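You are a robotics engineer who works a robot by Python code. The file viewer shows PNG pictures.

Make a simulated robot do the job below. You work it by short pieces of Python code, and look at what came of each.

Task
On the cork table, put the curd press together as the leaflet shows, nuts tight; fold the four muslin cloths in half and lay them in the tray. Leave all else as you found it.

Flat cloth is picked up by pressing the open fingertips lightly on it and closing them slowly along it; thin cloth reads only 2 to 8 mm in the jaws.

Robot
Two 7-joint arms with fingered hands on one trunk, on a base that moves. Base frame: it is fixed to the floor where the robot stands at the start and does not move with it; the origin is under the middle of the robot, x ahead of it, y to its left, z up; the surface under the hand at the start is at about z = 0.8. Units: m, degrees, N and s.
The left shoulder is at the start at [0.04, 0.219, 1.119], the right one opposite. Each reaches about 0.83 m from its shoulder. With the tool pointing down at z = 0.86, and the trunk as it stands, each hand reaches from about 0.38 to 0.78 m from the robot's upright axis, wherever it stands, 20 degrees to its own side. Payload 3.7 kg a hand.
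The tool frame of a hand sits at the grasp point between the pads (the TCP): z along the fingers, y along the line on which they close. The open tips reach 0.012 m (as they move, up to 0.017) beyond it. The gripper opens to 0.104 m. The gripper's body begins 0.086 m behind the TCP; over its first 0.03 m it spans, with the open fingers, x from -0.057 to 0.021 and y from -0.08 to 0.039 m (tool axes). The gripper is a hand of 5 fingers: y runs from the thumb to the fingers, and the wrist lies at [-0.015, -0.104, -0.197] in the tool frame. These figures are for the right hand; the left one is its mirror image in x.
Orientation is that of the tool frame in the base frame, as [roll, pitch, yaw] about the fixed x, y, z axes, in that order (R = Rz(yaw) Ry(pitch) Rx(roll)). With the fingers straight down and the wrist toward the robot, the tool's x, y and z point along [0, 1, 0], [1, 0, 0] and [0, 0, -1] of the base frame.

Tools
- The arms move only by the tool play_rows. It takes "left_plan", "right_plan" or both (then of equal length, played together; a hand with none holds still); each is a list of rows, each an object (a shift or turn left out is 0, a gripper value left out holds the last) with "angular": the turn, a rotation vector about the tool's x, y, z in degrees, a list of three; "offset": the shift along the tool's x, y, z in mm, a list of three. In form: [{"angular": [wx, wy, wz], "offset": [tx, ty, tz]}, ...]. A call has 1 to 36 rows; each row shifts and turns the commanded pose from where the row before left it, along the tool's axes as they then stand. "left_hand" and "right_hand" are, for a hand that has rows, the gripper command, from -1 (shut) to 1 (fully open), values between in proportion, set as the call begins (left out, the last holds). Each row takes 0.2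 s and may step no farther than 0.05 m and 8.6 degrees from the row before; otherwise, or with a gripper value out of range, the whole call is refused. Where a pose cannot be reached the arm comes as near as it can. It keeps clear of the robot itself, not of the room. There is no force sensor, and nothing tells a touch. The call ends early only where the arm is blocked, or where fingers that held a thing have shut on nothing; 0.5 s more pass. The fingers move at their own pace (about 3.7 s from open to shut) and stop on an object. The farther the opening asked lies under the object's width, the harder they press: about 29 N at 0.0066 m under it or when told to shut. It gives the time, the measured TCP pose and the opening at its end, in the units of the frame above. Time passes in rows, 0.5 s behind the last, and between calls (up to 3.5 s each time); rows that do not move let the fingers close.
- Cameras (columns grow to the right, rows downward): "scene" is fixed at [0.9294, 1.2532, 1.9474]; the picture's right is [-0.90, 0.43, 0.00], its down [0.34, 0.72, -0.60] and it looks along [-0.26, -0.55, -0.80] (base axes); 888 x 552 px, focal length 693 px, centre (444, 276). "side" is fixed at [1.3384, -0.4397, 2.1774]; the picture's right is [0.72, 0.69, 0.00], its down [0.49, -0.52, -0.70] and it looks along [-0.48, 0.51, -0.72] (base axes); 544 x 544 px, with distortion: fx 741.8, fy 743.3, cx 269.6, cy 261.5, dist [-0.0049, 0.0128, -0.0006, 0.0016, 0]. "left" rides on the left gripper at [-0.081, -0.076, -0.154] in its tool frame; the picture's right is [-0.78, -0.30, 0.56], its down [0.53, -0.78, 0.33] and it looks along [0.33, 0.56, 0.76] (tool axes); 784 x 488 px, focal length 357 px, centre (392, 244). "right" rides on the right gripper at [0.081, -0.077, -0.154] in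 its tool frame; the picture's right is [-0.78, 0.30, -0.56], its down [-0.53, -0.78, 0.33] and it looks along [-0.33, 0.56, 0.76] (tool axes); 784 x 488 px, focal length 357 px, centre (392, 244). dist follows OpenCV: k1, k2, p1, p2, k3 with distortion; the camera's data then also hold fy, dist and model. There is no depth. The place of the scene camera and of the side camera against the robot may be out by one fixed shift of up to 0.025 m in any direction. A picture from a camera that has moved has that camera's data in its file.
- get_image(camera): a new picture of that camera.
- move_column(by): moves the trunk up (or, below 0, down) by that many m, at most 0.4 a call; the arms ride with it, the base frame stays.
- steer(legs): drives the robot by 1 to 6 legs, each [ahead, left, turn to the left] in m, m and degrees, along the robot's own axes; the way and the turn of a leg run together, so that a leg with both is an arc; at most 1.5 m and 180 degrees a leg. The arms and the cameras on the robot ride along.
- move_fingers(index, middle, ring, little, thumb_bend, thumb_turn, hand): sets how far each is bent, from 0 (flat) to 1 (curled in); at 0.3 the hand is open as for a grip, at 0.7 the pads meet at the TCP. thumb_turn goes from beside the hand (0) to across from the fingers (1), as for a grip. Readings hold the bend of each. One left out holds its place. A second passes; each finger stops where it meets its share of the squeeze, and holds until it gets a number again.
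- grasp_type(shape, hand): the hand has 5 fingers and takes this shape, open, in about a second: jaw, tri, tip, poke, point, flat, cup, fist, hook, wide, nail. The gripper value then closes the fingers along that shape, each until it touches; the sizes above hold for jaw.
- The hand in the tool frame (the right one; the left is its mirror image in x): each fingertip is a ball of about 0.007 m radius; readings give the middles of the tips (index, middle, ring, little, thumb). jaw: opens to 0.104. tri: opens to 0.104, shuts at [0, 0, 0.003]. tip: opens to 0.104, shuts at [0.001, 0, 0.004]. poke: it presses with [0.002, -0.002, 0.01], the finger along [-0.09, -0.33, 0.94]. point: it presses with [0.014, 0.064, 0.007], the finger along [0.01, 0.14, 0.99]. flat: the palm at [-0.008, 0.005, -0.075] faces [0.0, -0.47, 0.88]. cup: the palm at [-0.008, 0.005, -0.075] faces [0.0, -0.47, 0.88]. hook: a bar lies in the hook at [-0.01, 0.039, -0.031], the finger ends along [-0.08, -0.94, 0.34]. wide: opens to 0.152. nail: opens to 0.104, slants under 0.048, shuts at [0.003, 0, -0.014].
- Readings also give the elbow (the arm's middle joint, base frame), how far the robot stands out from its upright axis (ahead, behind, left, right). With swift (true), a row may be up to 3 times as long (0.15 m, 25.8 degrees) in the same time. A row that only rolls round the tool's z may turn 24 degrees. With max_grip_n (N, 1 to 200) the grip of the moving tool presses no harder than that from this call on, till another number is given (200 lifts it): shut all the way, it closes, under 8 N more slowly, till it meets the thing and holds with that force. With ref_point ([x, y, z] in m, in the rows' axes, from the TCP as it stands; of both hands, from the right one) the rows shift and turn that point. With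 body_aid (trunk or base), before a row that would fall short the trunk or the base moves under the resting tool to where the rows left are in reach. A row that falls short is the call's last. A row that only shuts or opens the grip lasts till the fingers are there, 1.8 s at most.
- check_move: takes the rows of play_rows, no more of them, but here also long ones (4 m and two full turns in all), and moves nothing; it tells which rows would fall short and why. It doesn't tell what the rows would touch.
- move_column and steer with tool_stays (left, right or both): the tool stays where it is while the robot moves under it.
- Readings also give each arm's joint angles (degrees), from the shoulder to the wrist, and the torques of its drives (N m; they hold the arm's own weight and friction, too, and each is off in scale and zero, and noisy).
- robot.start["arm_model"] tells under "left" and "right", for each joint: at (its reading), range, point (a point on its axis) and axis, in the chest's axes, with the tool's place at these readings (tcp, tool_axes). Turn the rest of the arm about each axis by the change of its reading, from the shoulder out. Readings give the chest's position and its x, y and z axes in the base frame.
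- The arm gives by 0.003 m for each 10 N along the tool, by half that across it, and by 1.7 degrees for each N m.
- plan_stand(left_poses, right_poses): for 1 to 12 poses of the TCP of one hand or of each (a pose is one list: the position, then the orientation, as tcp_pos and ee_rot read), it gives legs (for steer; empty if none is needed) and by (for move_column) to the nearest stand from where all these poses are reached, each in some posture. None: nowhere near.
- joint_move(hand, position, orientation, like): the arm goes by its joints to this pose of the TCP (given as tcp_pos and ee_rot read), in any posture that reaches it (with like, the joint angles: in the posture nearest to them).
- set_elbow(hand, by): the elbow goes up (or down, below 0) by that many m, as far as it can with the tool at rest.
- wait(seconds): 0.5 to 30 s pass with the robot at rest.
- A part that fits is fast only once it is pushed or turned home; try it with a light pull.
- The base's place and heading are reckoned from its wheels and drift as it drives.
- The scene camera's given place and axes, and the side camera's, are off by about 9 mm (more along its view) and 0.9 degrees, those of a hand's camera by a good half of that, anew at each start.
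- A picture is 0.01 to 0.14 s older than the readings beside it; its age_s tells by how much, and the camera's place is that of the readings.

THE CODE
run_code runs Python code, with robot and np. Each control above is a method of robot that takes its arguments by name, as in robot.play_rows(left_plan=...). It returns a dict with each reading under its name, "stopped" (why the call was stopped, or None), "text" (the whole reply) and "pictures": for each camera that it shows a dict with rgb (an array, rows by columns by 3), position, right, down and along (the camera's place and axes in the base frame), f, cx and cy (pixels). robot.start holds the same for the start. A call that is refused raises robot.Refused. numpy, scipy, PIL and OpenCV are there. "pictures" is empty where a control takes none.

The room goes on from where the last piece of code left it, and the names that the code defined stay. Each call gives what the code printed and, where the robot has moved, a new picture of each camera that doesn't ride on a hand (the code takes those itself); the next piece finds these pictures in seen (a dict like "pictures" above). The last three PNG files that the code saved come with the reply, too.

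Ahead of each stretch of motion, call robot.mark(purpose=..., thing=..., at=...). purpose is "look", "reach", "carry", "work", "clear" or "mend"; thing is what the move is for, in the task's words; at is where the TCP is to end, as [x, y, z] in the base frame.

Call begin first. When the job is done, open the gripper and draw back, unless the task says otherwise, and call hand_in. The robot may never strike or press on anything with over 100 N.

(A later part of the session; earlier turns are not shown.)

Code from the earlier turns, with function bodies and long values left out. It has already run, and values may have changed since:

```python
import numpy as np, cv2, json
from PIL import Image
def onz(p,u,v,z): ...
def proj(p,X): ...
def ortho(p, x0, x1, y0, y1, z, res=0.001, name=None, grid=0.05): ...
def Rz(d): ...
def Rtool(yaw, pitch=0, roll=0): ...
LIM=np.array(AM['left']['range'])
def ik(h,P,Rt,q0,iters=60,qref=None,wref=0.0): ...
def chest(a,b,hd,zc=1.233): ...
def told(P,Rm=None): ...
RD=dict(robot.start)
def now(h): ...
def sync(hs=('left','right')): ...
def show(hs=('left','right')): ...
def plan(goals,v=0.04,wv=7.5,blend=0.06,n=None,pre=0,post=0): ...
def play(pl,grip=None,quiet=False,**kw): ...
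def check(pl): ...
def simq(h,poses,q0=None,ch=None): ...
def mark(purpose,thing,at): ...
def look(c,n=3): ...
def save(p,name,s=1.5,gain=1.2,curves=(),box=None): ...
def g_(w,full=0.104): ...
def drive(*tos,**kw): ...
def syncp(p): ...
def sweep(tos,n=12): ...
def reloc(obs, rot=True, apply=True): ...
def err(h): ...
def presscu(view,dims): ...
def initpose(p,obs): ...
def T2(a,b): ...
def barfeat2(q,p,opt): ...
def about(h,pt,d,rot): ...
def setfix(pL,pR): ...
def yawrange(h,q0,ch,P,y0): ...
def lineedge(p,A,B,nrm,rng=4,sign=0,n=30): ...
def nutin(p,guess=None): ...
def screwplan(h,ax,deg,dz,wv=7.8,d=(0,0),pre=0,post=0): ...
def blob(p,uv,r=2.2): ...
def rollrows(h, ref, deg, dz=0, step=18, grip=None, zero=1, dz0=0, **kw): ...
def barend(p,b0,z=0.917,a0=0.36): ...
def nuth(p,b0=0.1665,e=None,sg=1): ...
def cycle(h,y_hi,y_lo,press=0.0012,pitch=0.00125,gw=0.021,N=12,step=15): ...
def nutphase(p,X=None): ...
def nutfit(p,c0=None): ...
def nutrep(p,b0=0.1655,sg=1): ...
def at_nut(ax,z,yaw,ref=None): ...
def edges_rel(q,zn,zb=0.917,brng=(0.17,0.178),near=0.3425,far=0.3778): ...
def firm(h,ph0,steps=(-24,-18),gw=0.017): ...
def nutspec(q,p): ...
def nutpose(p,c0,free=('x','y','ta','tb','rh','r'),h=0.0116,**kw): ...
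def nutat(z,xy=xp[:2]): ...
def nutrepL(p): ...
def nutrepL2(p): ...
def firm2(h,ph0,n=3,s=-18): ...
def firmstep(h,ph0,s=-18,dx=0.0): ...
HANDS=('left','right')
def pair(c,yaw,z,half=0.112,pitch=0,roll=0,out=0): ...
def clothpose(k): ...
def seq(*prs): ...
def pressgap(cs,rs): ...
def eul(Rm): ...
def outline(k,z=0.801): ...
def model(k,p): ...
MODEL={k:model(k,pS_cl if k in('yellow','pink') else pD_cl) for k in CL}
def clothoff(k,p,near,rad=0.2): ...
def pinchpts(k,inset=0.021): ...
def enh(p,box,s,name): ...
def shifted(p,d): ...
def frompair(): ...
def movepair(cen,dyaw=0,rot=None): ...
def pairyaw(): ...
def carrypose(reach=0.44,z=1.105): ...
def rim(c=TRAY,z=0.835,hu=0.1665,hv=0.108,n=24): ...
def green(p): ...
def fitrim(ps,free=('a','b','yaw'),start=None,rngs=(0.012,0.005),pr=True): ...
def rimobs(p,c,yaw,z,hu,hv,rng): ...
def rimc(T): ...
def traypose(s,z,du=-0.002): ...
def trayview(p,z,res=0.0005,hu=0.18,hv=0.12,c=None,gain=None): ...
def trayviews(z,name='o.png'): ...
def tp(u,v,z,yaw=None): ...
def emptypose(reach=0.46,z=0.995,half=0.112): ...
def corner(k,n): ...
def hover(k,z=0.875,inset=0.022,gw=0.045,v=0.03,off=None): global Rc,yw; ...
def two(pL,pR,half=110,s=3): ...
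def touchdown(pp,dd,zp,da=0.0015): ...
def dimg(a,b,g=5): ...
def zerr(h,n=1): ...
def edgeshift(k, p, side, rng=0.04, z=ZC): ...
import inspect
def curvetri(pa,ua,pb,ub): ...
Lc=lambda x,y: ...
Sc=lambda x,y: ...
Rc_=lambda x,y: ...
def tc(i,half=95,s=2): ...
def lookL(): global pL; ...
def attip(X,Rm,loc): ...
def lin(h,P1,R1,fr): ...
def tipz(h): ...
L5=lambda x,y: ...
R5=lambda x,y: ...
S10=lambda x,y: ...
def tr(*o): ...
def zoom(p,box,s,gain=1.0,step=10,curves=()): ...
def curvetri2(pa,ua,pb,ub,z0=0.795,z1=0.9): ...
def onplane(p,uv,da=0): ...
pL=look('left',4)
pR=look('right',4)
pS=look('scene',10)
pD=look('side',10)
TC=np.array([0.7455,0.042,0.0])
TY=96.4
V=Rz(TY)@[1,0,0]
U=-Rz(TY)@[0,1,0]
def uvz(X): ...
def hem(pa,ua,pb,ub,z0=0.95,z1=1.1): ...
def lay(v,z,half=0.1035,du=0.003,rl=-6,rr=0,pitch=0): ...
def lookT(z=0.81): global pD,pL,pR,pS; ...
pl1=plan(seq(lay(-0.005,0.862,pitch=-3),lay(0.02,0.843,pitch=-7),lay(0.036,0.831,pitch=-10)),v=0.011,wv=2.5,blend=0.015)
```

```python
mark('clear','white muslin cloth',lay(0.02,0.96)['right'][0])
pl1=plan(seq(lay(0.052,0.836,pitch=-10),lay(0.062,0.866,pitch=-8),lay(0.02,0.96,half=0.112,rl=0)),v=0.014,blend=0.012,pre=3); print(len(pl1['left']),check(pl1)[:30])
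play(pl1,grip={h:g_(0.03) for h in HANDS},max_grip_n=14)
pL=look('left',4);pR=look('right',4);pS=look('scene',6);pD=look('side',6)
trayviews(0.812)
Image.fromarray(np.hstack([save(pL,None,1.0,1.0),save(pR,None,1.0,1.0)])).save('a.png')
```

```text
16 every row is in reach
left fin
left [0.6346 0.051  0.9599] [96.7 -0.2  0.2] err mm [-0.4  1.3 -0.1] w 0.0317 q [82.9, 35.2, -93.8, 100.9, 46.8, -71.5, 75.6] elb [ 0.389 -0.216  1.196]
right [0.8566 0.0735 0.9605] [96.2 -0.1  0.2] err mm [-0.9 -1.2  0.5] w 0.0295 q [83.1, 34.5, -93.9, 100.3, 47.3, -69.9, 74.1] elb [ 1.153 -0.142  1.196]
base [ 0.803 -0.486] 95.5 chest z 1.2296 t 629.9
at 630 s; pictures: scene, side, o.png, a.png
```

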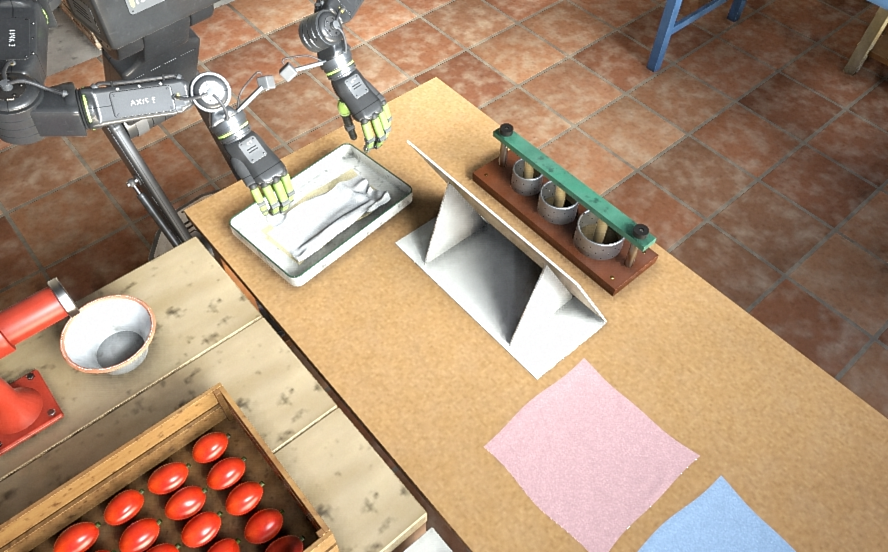

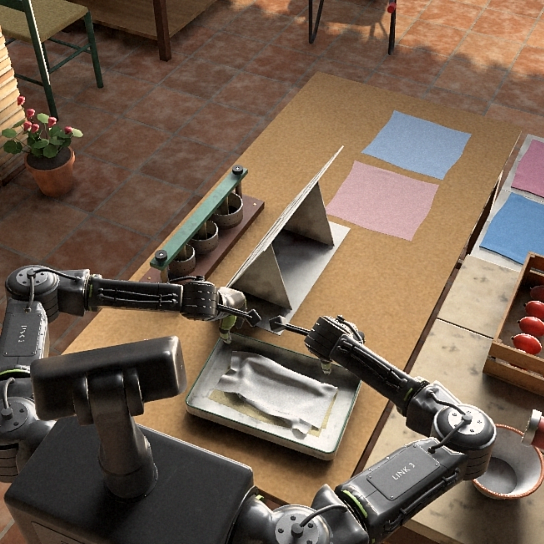

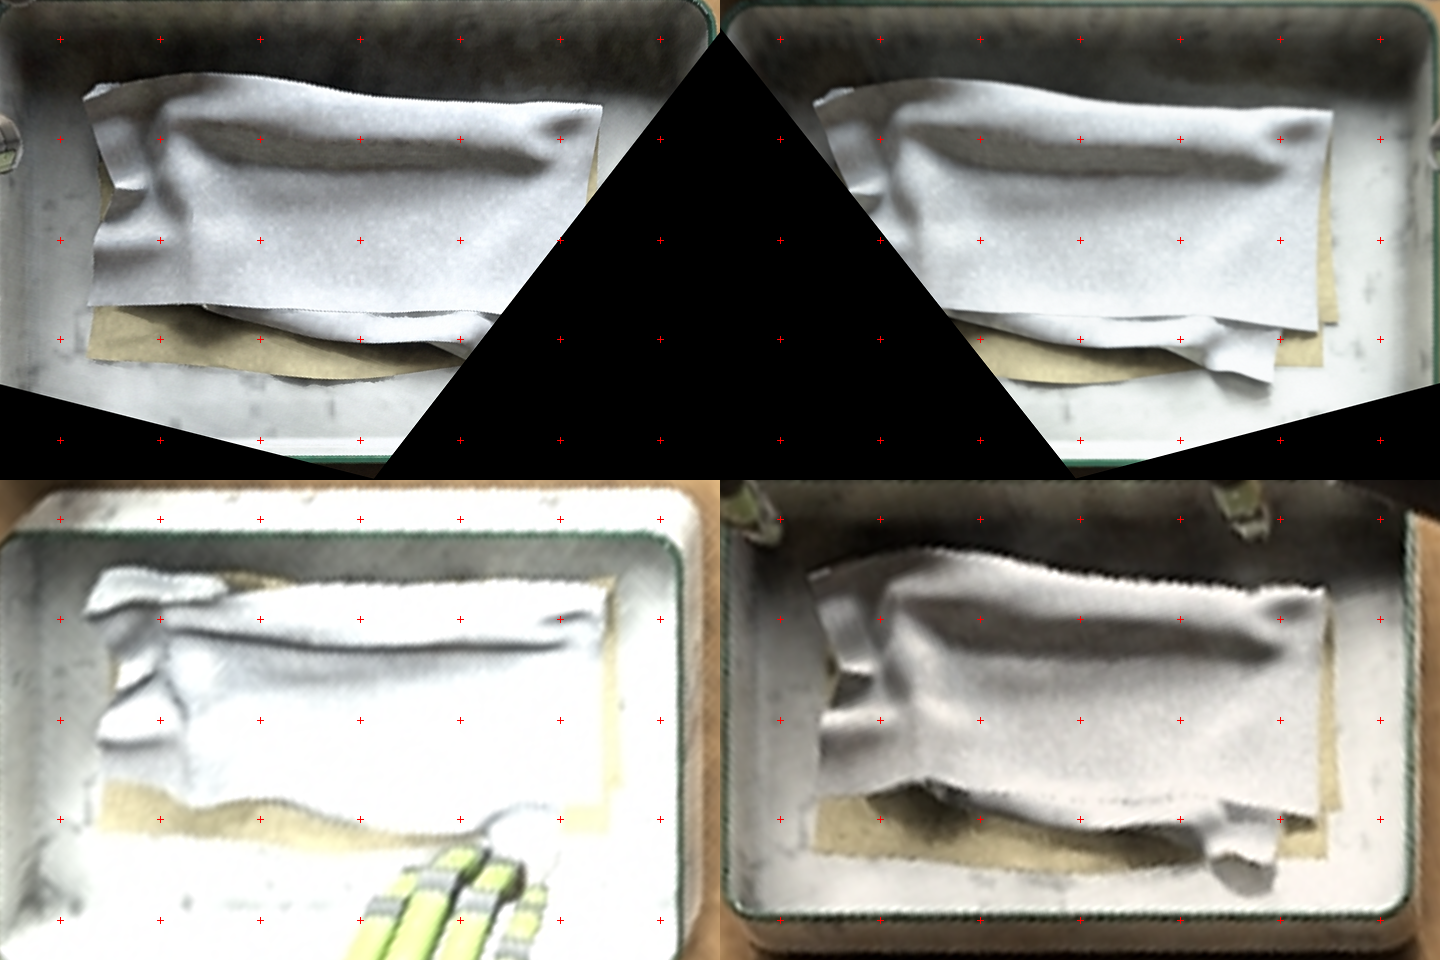

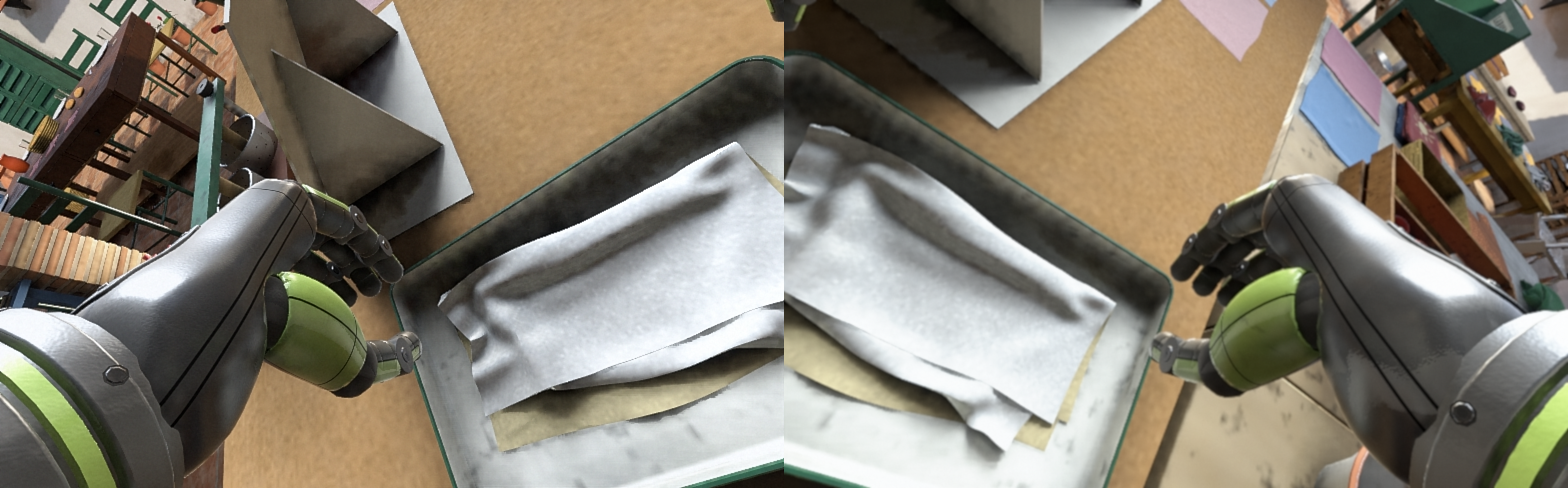

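```python
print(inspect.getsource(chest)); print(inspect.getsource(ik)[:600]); print(LIM)
pp=pinchpts('blue',0.022); c,yw=clothpose('blue'); print(pp,c,yw)
for k in('blue','pink'): print(k,[corner(k,n).round(3) for n in('nr','nl','fl','fr')])
for ab in (0.02,-0.02,-0.05):
  for zc in (1.23,1.15):
    ch=chest(ab,1.09,-2,zc); o=[]
    for h in HANDS:
        poses=[told(pp[h]+[da,0,z],Rtool(yw,pt)) for da,z,pt in [(-0.15,0.95,0),(-0.05,0.87,0),(-0.028,0.812,-4),(-0.01,0.81,-1)]]
        s=simq(h,poses,ch=ch); o.append((h[0],round(max(x[1] for x in s),4),s[-1][0].round(0).tolist()))
    print(ab,zc,o)
```

```text
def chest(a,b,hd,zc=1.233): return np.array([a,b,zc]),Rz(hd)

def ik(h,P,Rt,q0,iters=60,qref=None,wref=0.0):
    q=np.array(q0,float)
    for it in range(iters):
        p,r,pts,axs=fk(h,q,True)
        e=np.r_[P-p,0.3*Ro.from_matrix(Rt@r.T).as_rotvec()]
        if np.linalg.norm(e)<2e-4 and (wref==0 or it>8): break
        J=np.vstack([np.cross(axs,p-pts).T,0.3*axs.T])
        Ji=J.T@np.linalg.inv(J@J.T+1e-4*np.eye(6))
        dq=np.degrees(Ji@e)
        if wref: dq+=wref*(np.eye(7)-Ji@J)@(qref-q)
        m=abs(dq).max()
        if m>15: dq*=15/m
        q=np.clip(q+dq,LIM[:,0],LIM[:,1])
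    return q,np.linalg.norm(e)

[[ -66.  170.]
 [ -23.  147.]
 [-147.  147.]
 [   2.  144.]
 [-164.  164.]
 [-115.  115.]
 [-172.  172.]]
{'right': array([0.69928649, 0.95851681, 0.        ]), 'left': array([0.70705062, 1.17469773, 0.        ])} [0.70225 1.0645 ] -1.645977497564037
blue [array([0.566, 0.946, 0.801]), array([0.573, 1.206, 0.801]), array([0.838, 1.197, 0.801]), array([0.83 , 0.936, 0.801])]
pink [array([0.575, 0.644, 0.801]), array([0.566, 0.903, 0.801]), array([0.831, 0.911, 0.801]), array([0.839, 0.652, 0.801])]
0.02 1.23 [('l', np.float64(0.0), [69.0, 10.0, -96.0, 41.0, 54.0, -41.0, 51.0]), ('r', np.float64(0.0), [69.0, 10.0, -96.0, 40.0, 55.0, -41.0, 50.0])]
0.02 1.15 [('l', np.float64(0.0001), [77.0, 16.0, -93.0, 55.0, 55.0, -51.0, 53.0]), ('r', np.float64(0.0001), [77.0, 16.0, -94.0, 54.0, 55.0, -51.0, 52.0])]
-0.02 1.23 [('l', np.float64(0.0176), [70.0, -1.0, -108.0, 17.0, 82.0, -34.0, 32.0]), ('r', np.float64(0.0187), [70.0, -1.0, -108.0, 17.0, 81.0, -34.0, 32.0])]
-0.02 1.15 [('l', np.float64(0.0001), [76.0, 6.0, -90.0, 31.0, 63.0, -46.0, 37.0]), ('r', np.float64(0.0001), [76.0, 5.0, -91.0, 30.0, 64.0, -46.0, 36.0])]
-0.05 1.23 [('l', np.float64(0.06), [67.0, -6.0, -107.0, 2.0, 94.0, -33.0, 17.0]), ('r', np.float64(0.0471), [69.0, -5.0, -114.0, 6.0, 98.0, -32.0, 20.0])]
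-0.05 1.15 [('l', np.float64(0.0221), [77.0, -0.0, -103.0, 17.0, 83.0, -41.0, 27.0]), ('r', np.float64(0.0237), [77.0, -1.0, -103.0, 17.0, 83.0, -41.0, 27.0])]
at 630 s; pictures: none, as the robot has not moved
```

```python
for st in [(0.04,1.02,3),(0.05,1.0,4)]:
    ch=chest(*st,1.23); o=[]
    for h in HANDS:
        poses=[told(pp[h]+[da,0,z],Rtool(yw,pt)) for da,z,pt in [(-0.15,0.95,0),(-0.05,0.87,0),(-0.028,0.812,-4),(-0.01,0.81,-1)]]
        s=simq(h,poses,ch=ch); o.append((h[0],round(max(x[1] for x in s),4),s[-1][0].round(0).tolist()))
    print(st,o)
print({k:RD[k] for k in RD if 'stand' in k or 'out' in k})
mark('reach','blue muslin cloth',pp['right']+[0,0,0.811])
play(plan(seq(emptypose()),v=0.03),grip={h:g_(0.05) for h in HANDS})
route=[(0.30,-0.57,90),(-0.14,-0.12,0),(-0.11,0.98,0)]
sweep(route); drive(*route)
pL=look('left',3);pR=look('right',3)
cv_=[np.array([corner(k,n) for k in('blue','pink') for n in('nr','nl','fl','fr')])]
Image.fromarray(np.hstack([save(pL,None,1.0,1,curves=cv_),save(pR,None,1.0,1,curves=cv_)])).save('a.png')
```

```text
(0.04, 1.02, 3) [('l', np.float64(0.0), [70.0, 15.0, -97.0, 47.0, 56.0, -39.0, 47.0]), ('r', np.float64(0.0001), [70.0, 13.0, -98.0, 53.0, 45.0, -49.0, 67.0])]
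(0.05, 1.0, 4) [('l', np.float64(0.0), [70.0, 18.0, -98.0, 51.0, 56.0, -39.0, 47.0]), ('r', np.float64(0.0001), [70.0, 13.0, -98.0, 56.0, 43.0, -51.0, 71.0])]
{'stands out': [0.61, 0.29, 0.45, 0.45], "right joints allow a turn about the tool's z of": [130.0, -140.0], "left joints allow a turn about the tool's z of": [140.0, -130.0]}
left [ 0.6472 -0.0371  0.9951] [95.7  0.   0.4] err mm [-0.6  1.6  0.1] w 0.0497 q [86.3, 40.8, -93.1, 122.2, 47.6, -83.0, 85.3] elb [ 0.365 -0.235  1.212]
right [ 0.8698 -0.0173  0.995 ] [95.7  0.   0.4] err mm [-0.9 -0.1  0. ] w 0.049 q [86.3, 41.6, -93.2, 122.7, 47.6, -81.8, 85.1] elb [ 1.188 -0.159  1.212]
base [ 0.803 -0.486] 95.5 chest z 1.2287 t 631.6
sweep: leaflet clr 0.159 leg clr 0.165 max a 0.803
legs [[-0.0599, 0.5071, -5.51], [0.0079, 0.699, -90.0], [0.03, 1.1, 0.0]]
left [0.3395 1.0741 0.9954] [ 1.1 -0.   0.4] err mm [0. 0. 0.] w 0.0497 q [86.3, 40.8, -93.1, 122.3, 47.6, -83.0, 85.3] elb [0.165 1.372 1.212]
right [0.3418 0.8502 0.9948] [ 1.1 -0.   0.4] err mm [0. 0. 0.] w 0.049 q [86.3, 41.6, -93.2, 122.7, 47.7, -81.8, 85.0] elb [0.175 0.547 1.212]
base [-0.116  0.957] 1.1 chest z 1.2288 t 644.3
at 644 s; pictures: scene, side, a.png
```

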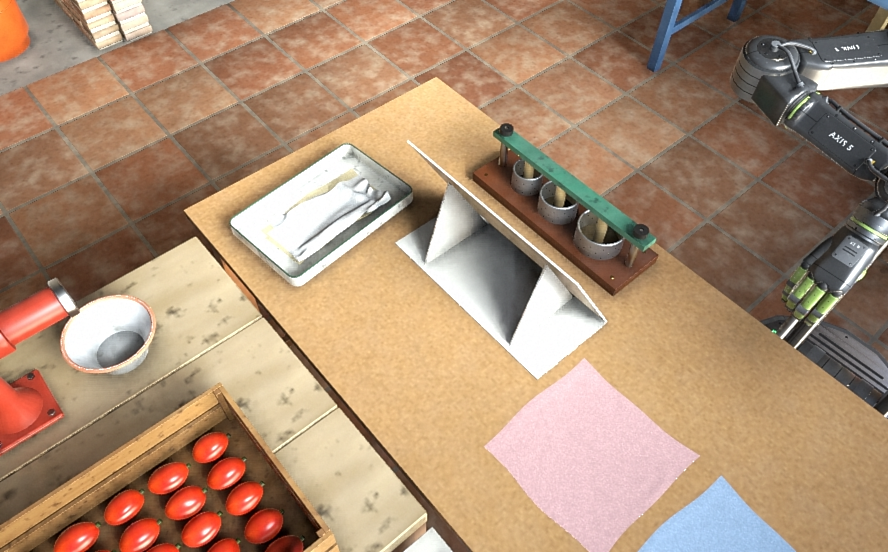

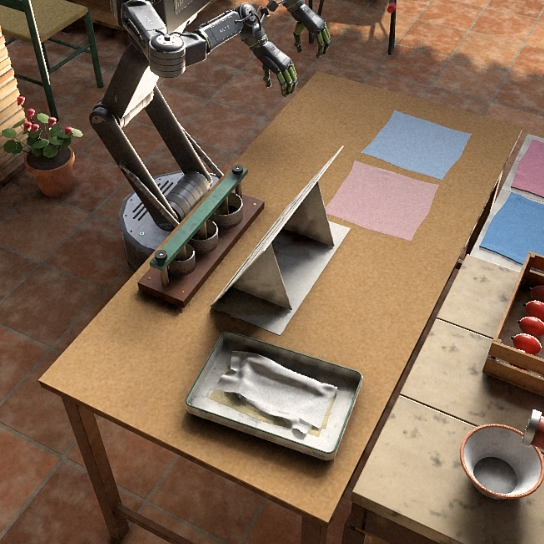

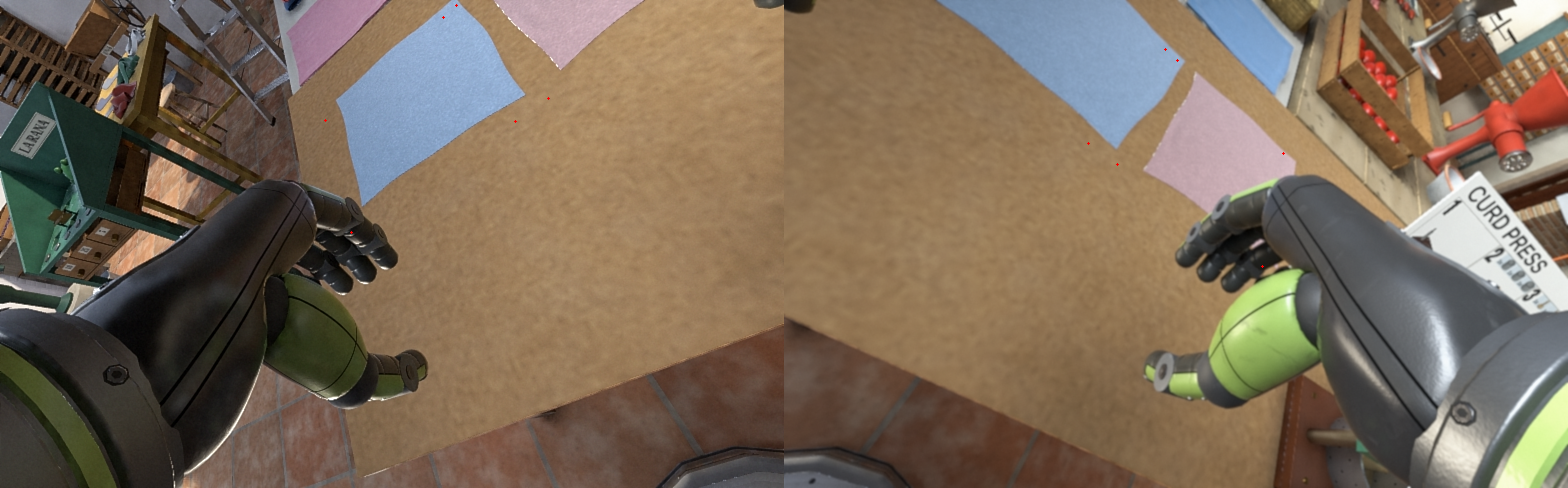

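```python
reloc([(pL,corner('blue','nl'),(364,206)),(pL,corner('blue','nr'),(525,95)),(pL,corner('blue','fl'),(337,99)),(pL,corner('pink','nl'),(560,69)),(pR,corner('blue','nr'),(334,148)),(pR,corner('pink','nl'),(360,170)),(pR,corner('blue','fr'),(400,60)),(pR,corner('pink','fl'),(412,72))])
sync(); show(); print(onz(pL,548,412,0.72))
st=(0.04,1.015,3); print('left leg clr',np.hypot(0.31-st[0],1.235-st[1])-0.255-0.03)
drive(st)
pL=look('left',3);pR=look('right',3)
Image.fromarray(np.hstack([save(pL,None,1.0,1,curves=cv_),save(pR,None,1.0,1,curves=cv_)])).save('a.png')
for k in('blue','pink'):
    for n in('nr','nl','fl','fr'): print(k,n,proj(pL,corner(k,n)).round(0),proj(pR,corner(k,n)).round(0))
```

```text
reloc [-9.98 30.24  1.08] res px [-0.6  0.9  5.3 -1.9 -0.6 -0.5  4.7  0.2 -1.3  0.  -1.3 -1.2  1.5 -1.
  0.8 -2.9]
left [0.3149 1.1011 0.9954] [ 2.2 -0.   0.4] err mm [0. 0. 0.] w 0.0497 q [86.3, 40.8, -93.1, 122.3, 47.6, -83.0, 85.3] elb [0.135 1.396 1.212]
right [0.3215 0.8774 0.9948] [ 2.2 -0.   0.4] err mm [0. 0. 0.] w 0.049 q [86.3, 41.6, -93.2, 122.7, 47.7, -81.8, 85.0] elb [0.161 0.571 1.212]
base [-0.138  0.976] 2.2 chest z 1.2288 t 644.3
[0.25523758 1.107407   0.72      ]
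left leg clr 0.06328149534536012
legs [[0.1797, 0.031, 0.81]]
left [0.4878 1.1479 0.9947] [ 3.2 -0.1  0.4] err mm [0. 0. 0.] w 0.0497 q [86.3, 40.8, -93.1, 122.4, 47.6, -83.0, 85.3] elb [0.302 1.438 1.212]
right [0.4981 0.9245 0.9945] [ 3.2 -0.1  0.3] err mm [0. 0. 0.] w 0.049 q [86.3, 41.6, -93.2, 122.7, 47.7, -81.8, 85.0] elb [0.343 0.613 1.212]
base [0.037 1.014] 2.7 chest z 1.2289 t 646.6
blue nr [[676. 172.]] [[300. 278.]]
blue nl [[426. 295.]] [[ 45. 103.]]
blue fl [[380. 140.]] [[239.   1.]]
blue fr [[543.  21.]] [[392. 139.]]
pink nr [[1240. -136.]] [[497. 398.]]
pink nl [[732. 144.]] [[333. 300.]]
pink fl [[562.   6.]] [[405. 150.]]
pink fr [[ 815. -193.]] [[520. 245.]]
at 647 s; pictures: scene, side, a.png
```

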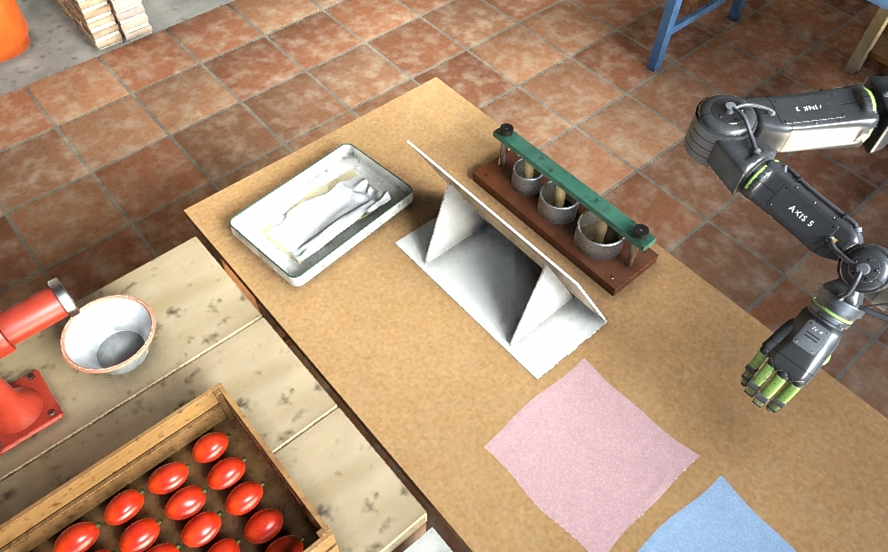

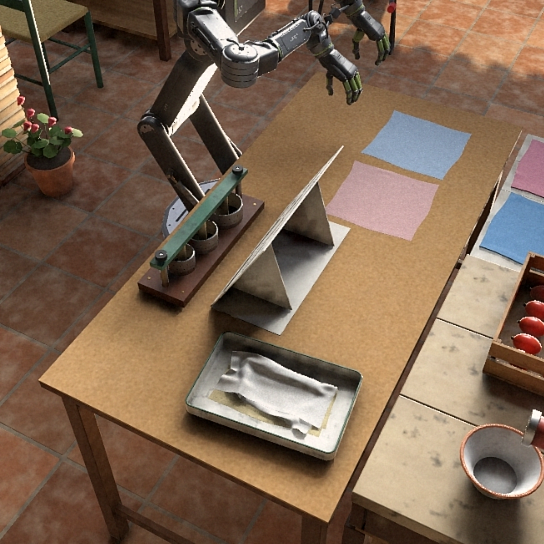

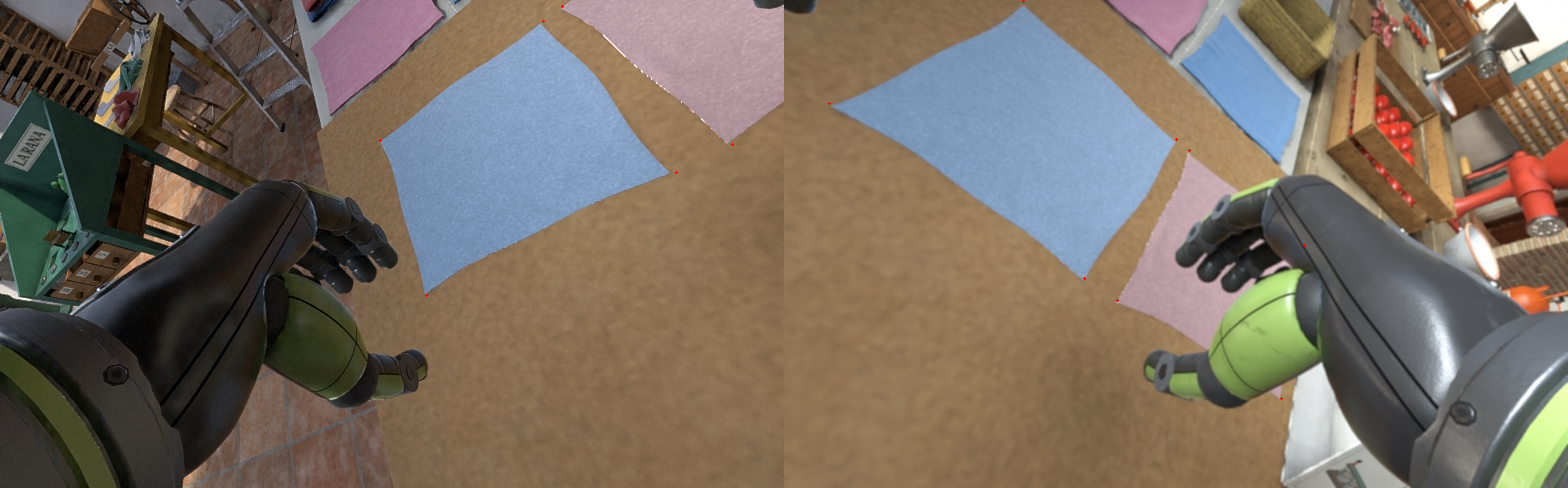

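```python
pp=pinchpts('blue',0.022); c,yw=clothpose('blue'); yw=-2.0; EA=Rz(yw)@[1,0,0]
pl1=plan({h:[(pp[h]-EA*0.028+[0,0,0.868],Rtool(yw,-4))] for h in HANDS},v=0.028); print(len(pl1['left']),check(pl1)[:30])
mark('reach','blue muslin cloth',pp['right']-EA*0.028+[0,0,0.812]); play(pl1,grip={h:g_(0.05) for h in HANDS},max_grip_n=14)
pR=look('right',4);pL=look('left',4);syncp(pR);syncp(pL)
dd={'right':clothoff('blue',pR,now('right')[0]),'left':clothoff('blue',pL,now('left')[0])}
Image.fromarray(np.hstack([save(pL,None,1,curves=[np.vstack(MODEL['blue'])+dd['left']]),save(pR,None,1,curves=[np.vstack(MODEL['blue'])+dd['right']])])).save('a.png')
Image.fromarray(np.hstack([ortho(pL,0.54,0.86,0.91,1.23,0.8015,0.0005),ortho(pR,0.54,0.86,0.91,1.23,0.8015,0.0005)])).save('b.png')
```

```text
11 every row is in reach
left fin
left [0.6785 1.1757 0.868 ] [-1.8 -3.9 -0.2] err mm [-0.6  0.  -0. ] w 0.0497 q [75.3, 21.9, -93.6, 60.4, 58.2, -49.7, 46.7] elb [0.347 1.348 1.151]
right [0.6709 0.9597 0.8679] [-1.7 -3.9  0.1] err mm [-0.4  0.2 -0.1] w 0.049 q [75.1, 17.2, -94.2, 64.2, 49.7, -58.7, 65.6] elb [0.384 0.737 1.148]
base [0.037 1.014] 2.7 chest z 1.2279 t 649.4
blue right offset mm [-0.1  0.2] inliers a/b 20 31 of 72
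blue left offset mm [3.  7.1] inliers a/b 42 28 of 75
at 649 s; pictures: scene, side, a.png, b.png
```

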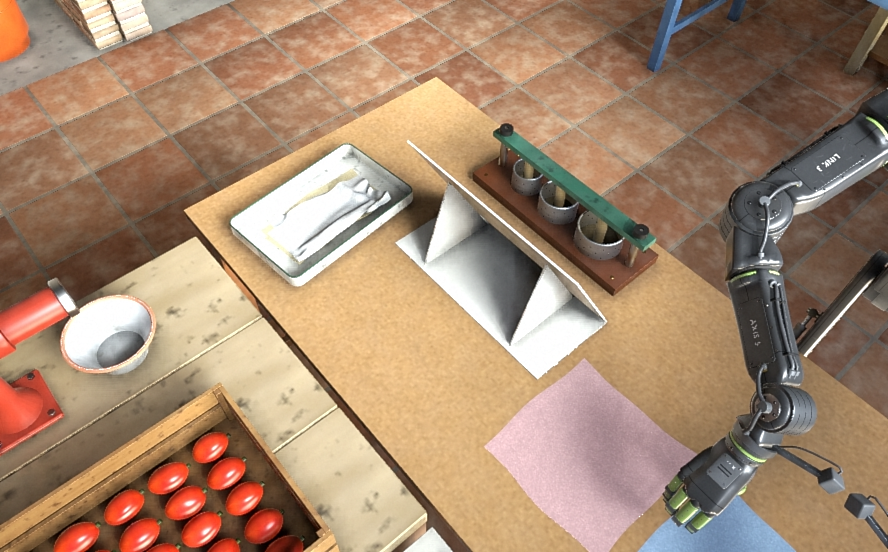

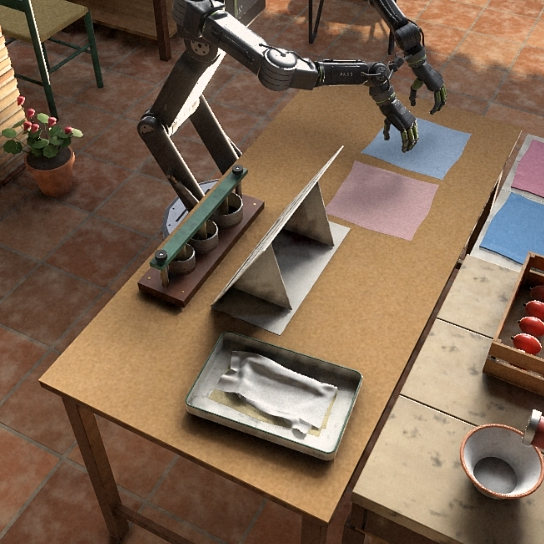

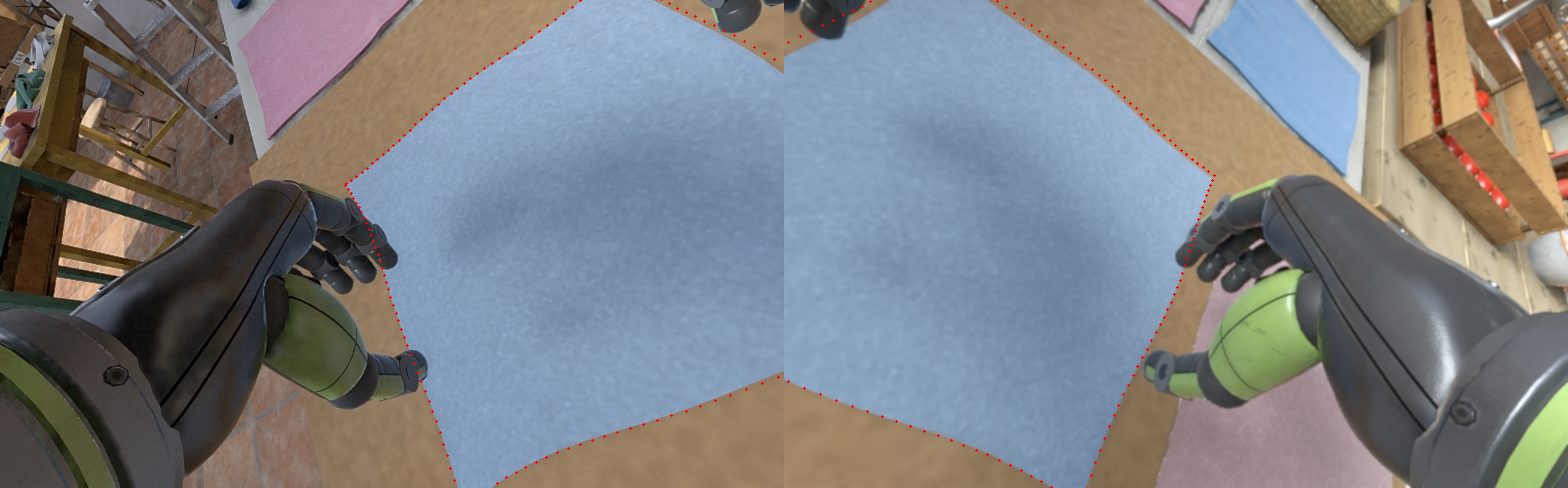

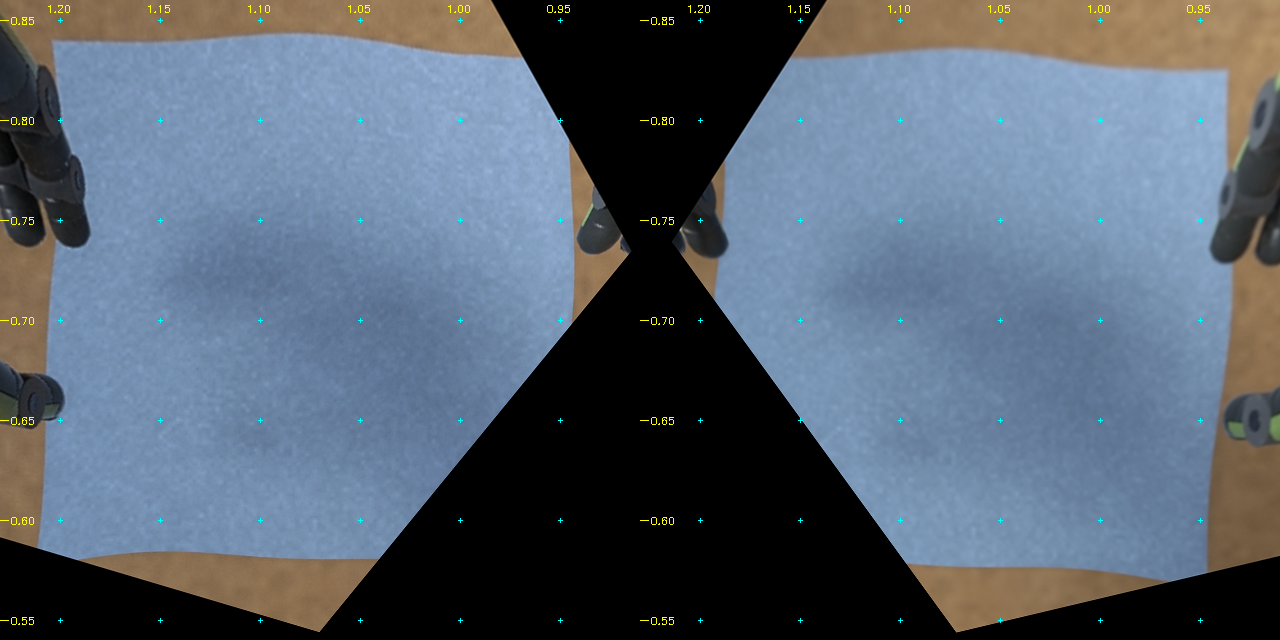

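```python
MID={'left':np.array([0.7105,1.1845,0]),'right':np.array([0.697,0.9565,0])}
yw=-2.5; EA=Rz(yw)@[1,0,0]; FL=[0,0.0325,0.0042]; ZT={h:0.8058 for h in HANDS}
def fpose(h,s,dz=0,pitch=-4,loc=None): return attip(MID[h]+EA*s+[0,0,ZT[h]+dz],Rtool(yw,pitch),FL if loc is None else loc)
play(plan({h:[fpose(h,0.005,0.022),fpose(h,0.005)] for h in HANDS},v=0.012,blend=0.008))
for h in HANDS: tipz(h)
def look2(name='a.png'):
    global pL,pR
    pL=look('left',3);pR=look('right',3); Image.fromarray(two(pL,pR,110,3)).save(name)
look2()
```

```text
left [0.685  1.1863 0.8153] [-2.8 -3.8  0.2] err mm [1.6 0.6 3. ] w 0.0493 q [69.7, 17.9, -93.2, 49.1, 58.7, -42.5, 40.4] elb [0.344 1.327 1.122]
right [0.6703 0.9578 0.8128] [-2.7 -4.   0. ] err mm [0.4 0.1 0.5] w 0.049 q [69.9, 13.7, -96.0, 56.1, 47.0, -52.7, 66.7] elb [0.378 0.755 1.121]
base [0.037 1.014] 2.7 chest z 1.2294 t 651.3
left tips a [0.7164 0.7168 0.6516] z [0.8088 0.8102 0.8121 0.8142]
right tips a [0.7028 0.7012 0.6365] z [0.8067 0.806  0.8108 0.8124]
at 651 s; pictures: scene, side, a.png
```

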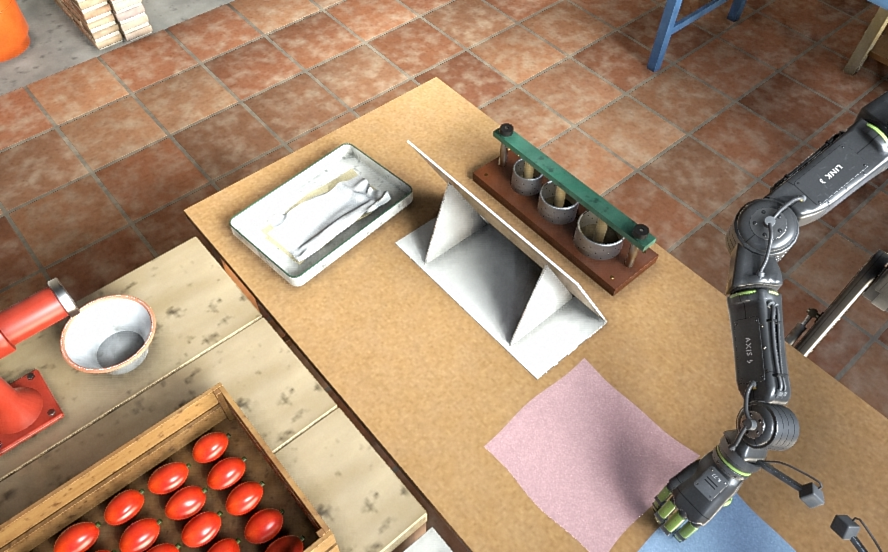

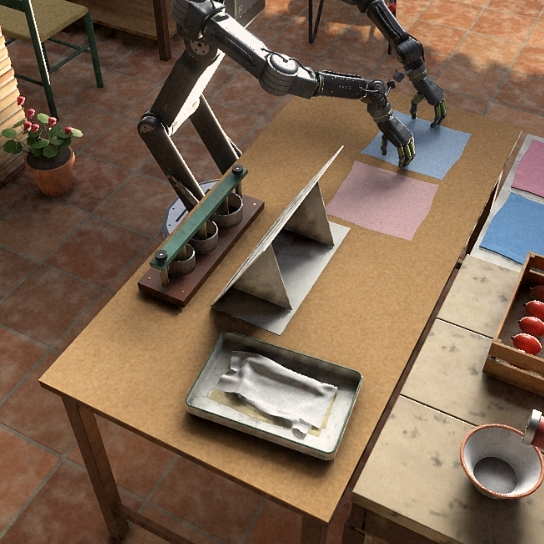

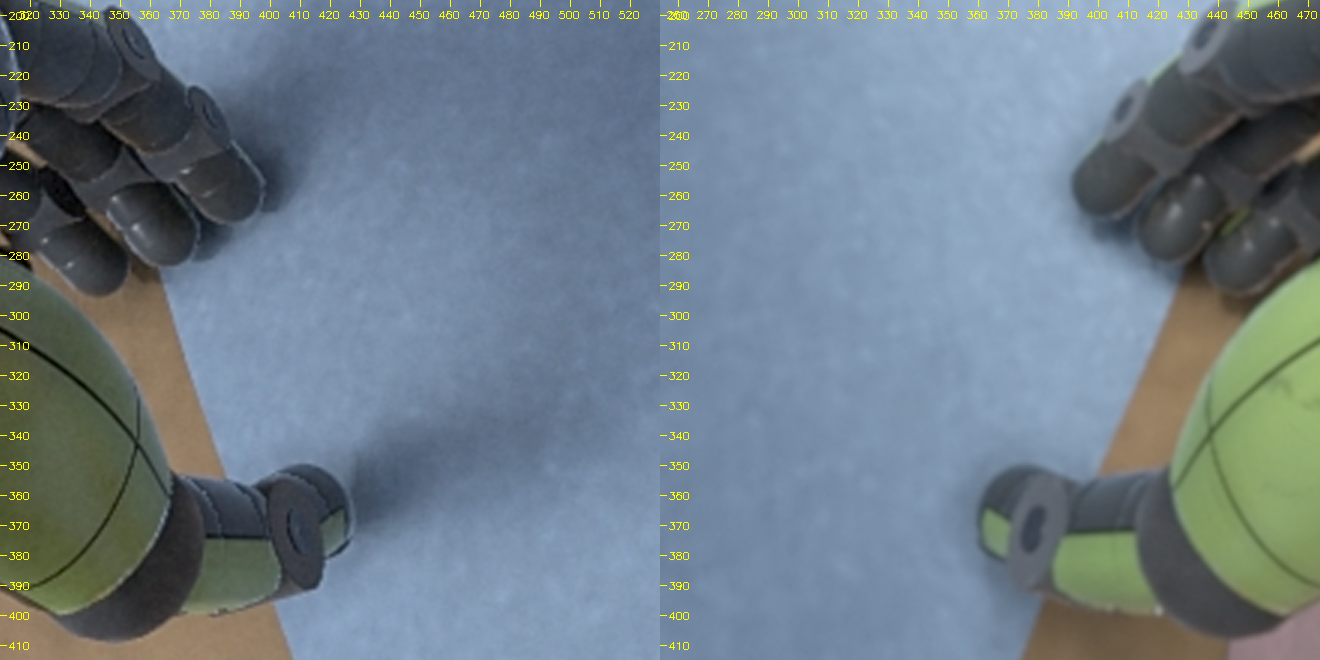

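```python
ZT={'left':0.8074,'right':0.8046}
mark('work','blue muslin cloth',fpose('right',-0.015)[0])
play({h:[told(*fpose(h,0.005))] for h in HANDS},quiet=True); e={h:err(h)[2] for h in HANDS}; print(e)
if all(0.9<e[h]<2.3 for h in HANDS):
    play(plan({h:[fpose(h,-0.015)] for h in HANDS},v=0.006))
for h in HANDS: tipz(h)
look2()
def orth2(x0=0.54,x1=0.86,y0=0.91,y1=1.23,name='b.png'): Image.fromarray(np.hstack([ortho(pL,x0,x1,y0,y1,0.8015,0.0005),ortho(pR,x0,x1,y0,y1,0.8015,0.0005)])).save(name)
orth2()
```

```text
{'left': np.float64(1.9431455922246377), 'right': np.float64(1.2431455922247148)}
left [0.6643 1.1865 0.8157] [-2.5 -3.7  0.1] err mm [ 0.9 -0.   1.8] w 0.0497 q [70.6, 22.4, -96.0, 58.8, 54.6, -43.8, 48.6] elb [0.337 1.35  1.127]
right [0.6504 0.959  0.8122] [-2.6 -4.   0.1] err mm [0.5 0.5 1.1] w 0.05 q [69.6, 16.6, -96.3, 63.6, 43.8, -55.4, 71.4] elb [0.376 0.739 1.119]
base [0.037 1.014] 2.7 chest z 1.2291 t 653.8
left tips a [0.6958 0.6962 0.631 ] z [0.8092 0.8096 0.8125 0.8145]
right tips a [0.6829 0.6797 0.6168] z [0.8061 0.807  0.8102 0.8116]
at 654 s; pictures: scene, side, a.png, b.png
```

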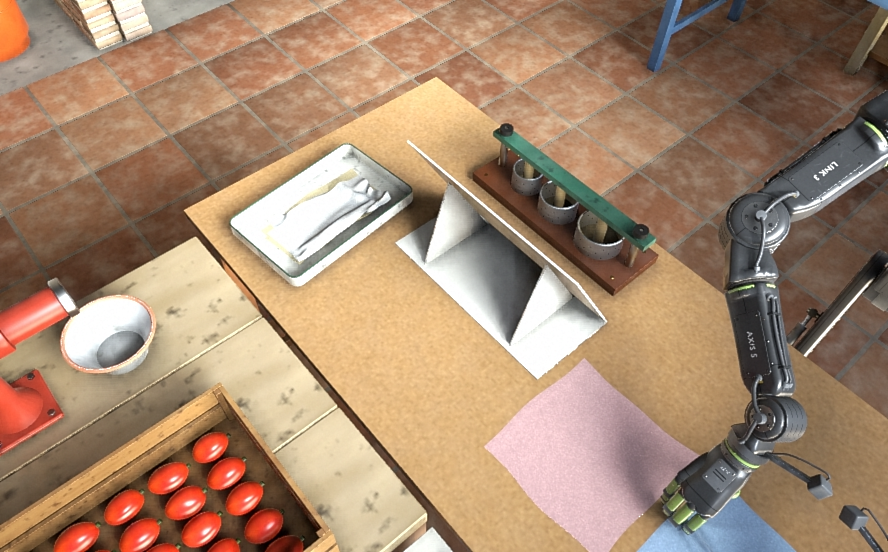

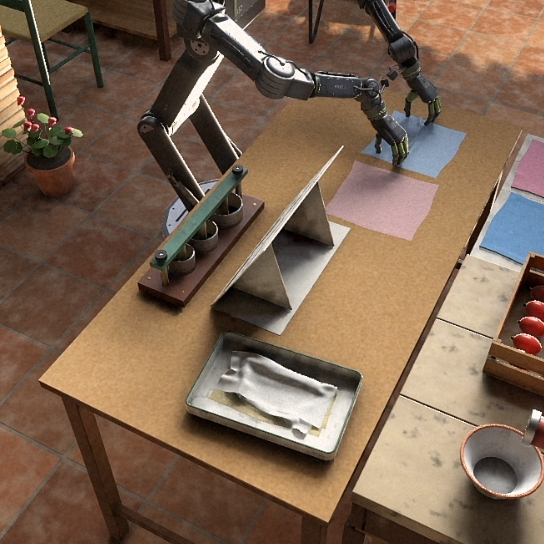

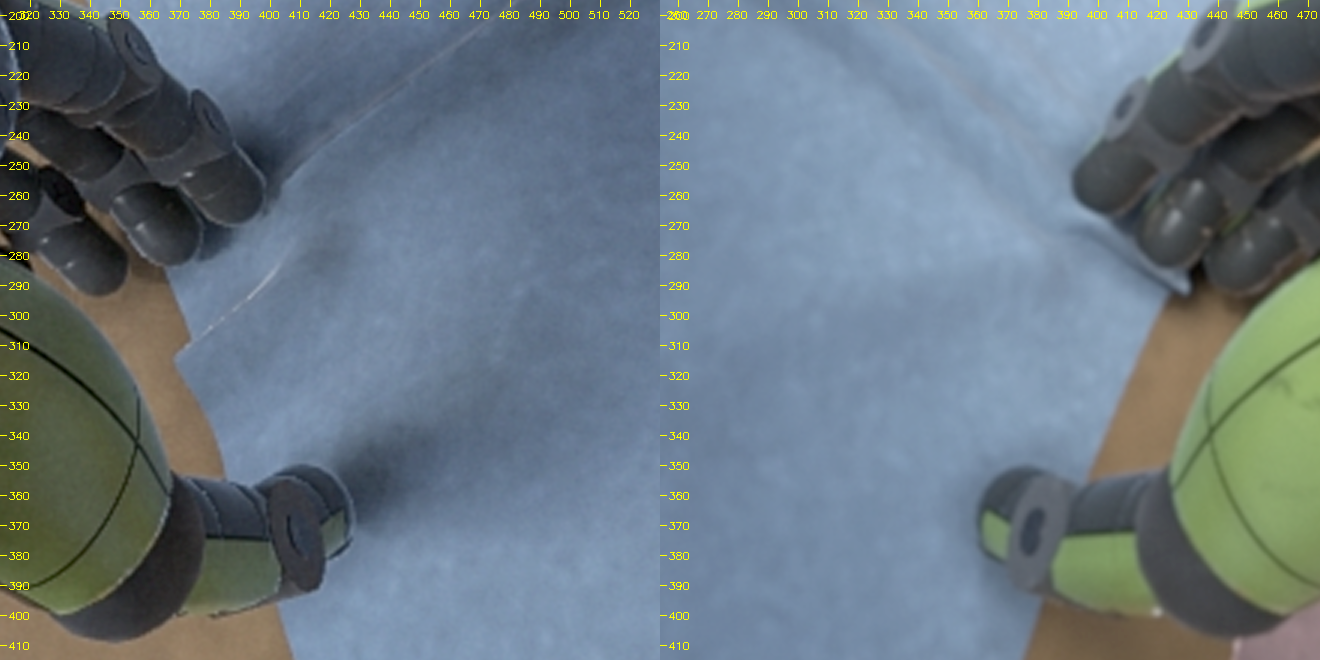

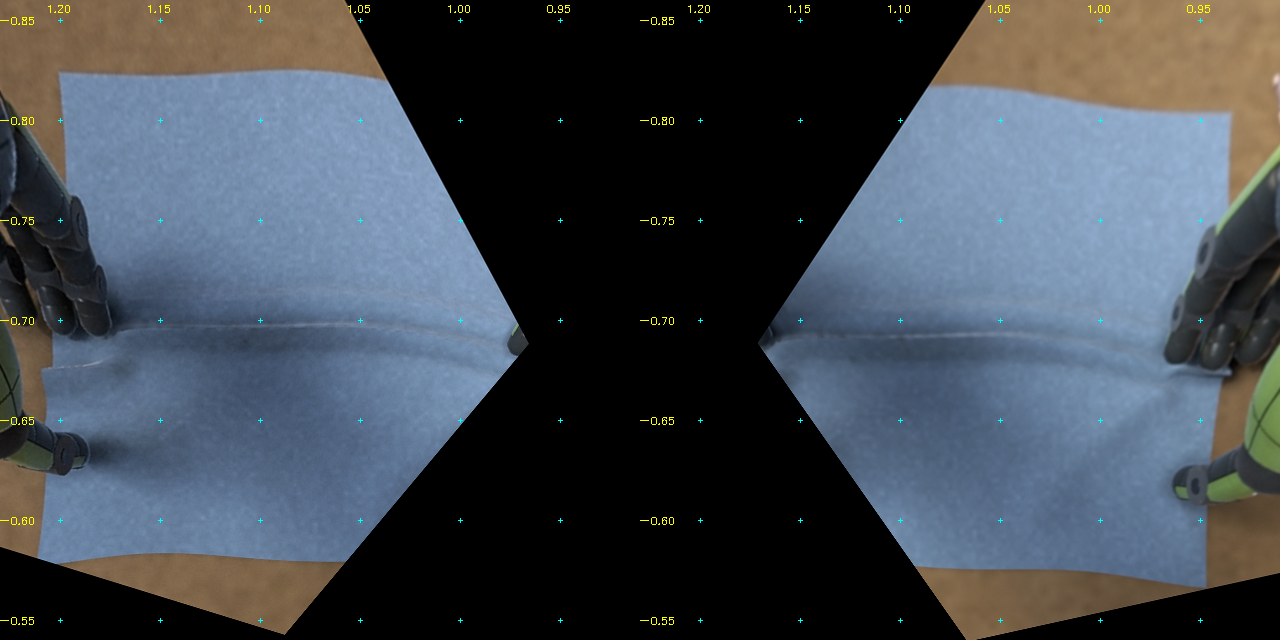

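```python
TH={'left':0.660-0.7105,'right':0.654-0.697}; W0={'left':0.064,'right':0.054}
ZT={'left':0.8077,'right':0.8045}
def gpose(h,w,dz=0,pitch=0.2):
    g=w/2+0.008; return attip(MID[h]+EA*(TH[h]+2*g)+[0,0,ZT[h]+dz],Rtool(yw,pitch),[0,g,0.0042])
mark('reach','blue muslin cloth',gpose('right',W0['right'])[0])
play(plan({h:[fpose(h,-0.012,0.009),gpose(h,W0[h],0.009),gpose(h,W0[h])] for h in HANDS},v=0.009,wv=2,blend=0.005),grip={h:g_(W0[h]) for h in HANDS},max_grip_n=14)
for h in HANDS: tipz(h)
look2();orth2()
```

```text
left [0.7014 1.1845 0.8139] [-2.5  0.4  0.2] err mm [ 1.4 -0.5  2.1] w 0.0634 q [69.4, 16.6, -94.3, 46.8, 55.2, -38.0, 43.6] elb [0.345 1.32  1.119]
right [0.6893 0.9566 0.8103] [-2.7  0.1 -0.1] err mm [ 0.3 -0.2  1.7] w 0.0544 q [69.5, 12.2, -96.9, 52.6, 43.0, -49.2, 68.9] elb [0.378 0.763 1.117]
base [0.037 1.014] 2.7 chest z 1.229 t 655.9
left tips a [0.7396 0.7409 0.6614] z [0.8101 0.8099 0.814  0.8103]
right tips a [0.7237 0.7224 0.6543] z [0.8063 0.8065 0.8103 0.8075]
at 656 s; pictures: scene, side, a.png, b.png
```

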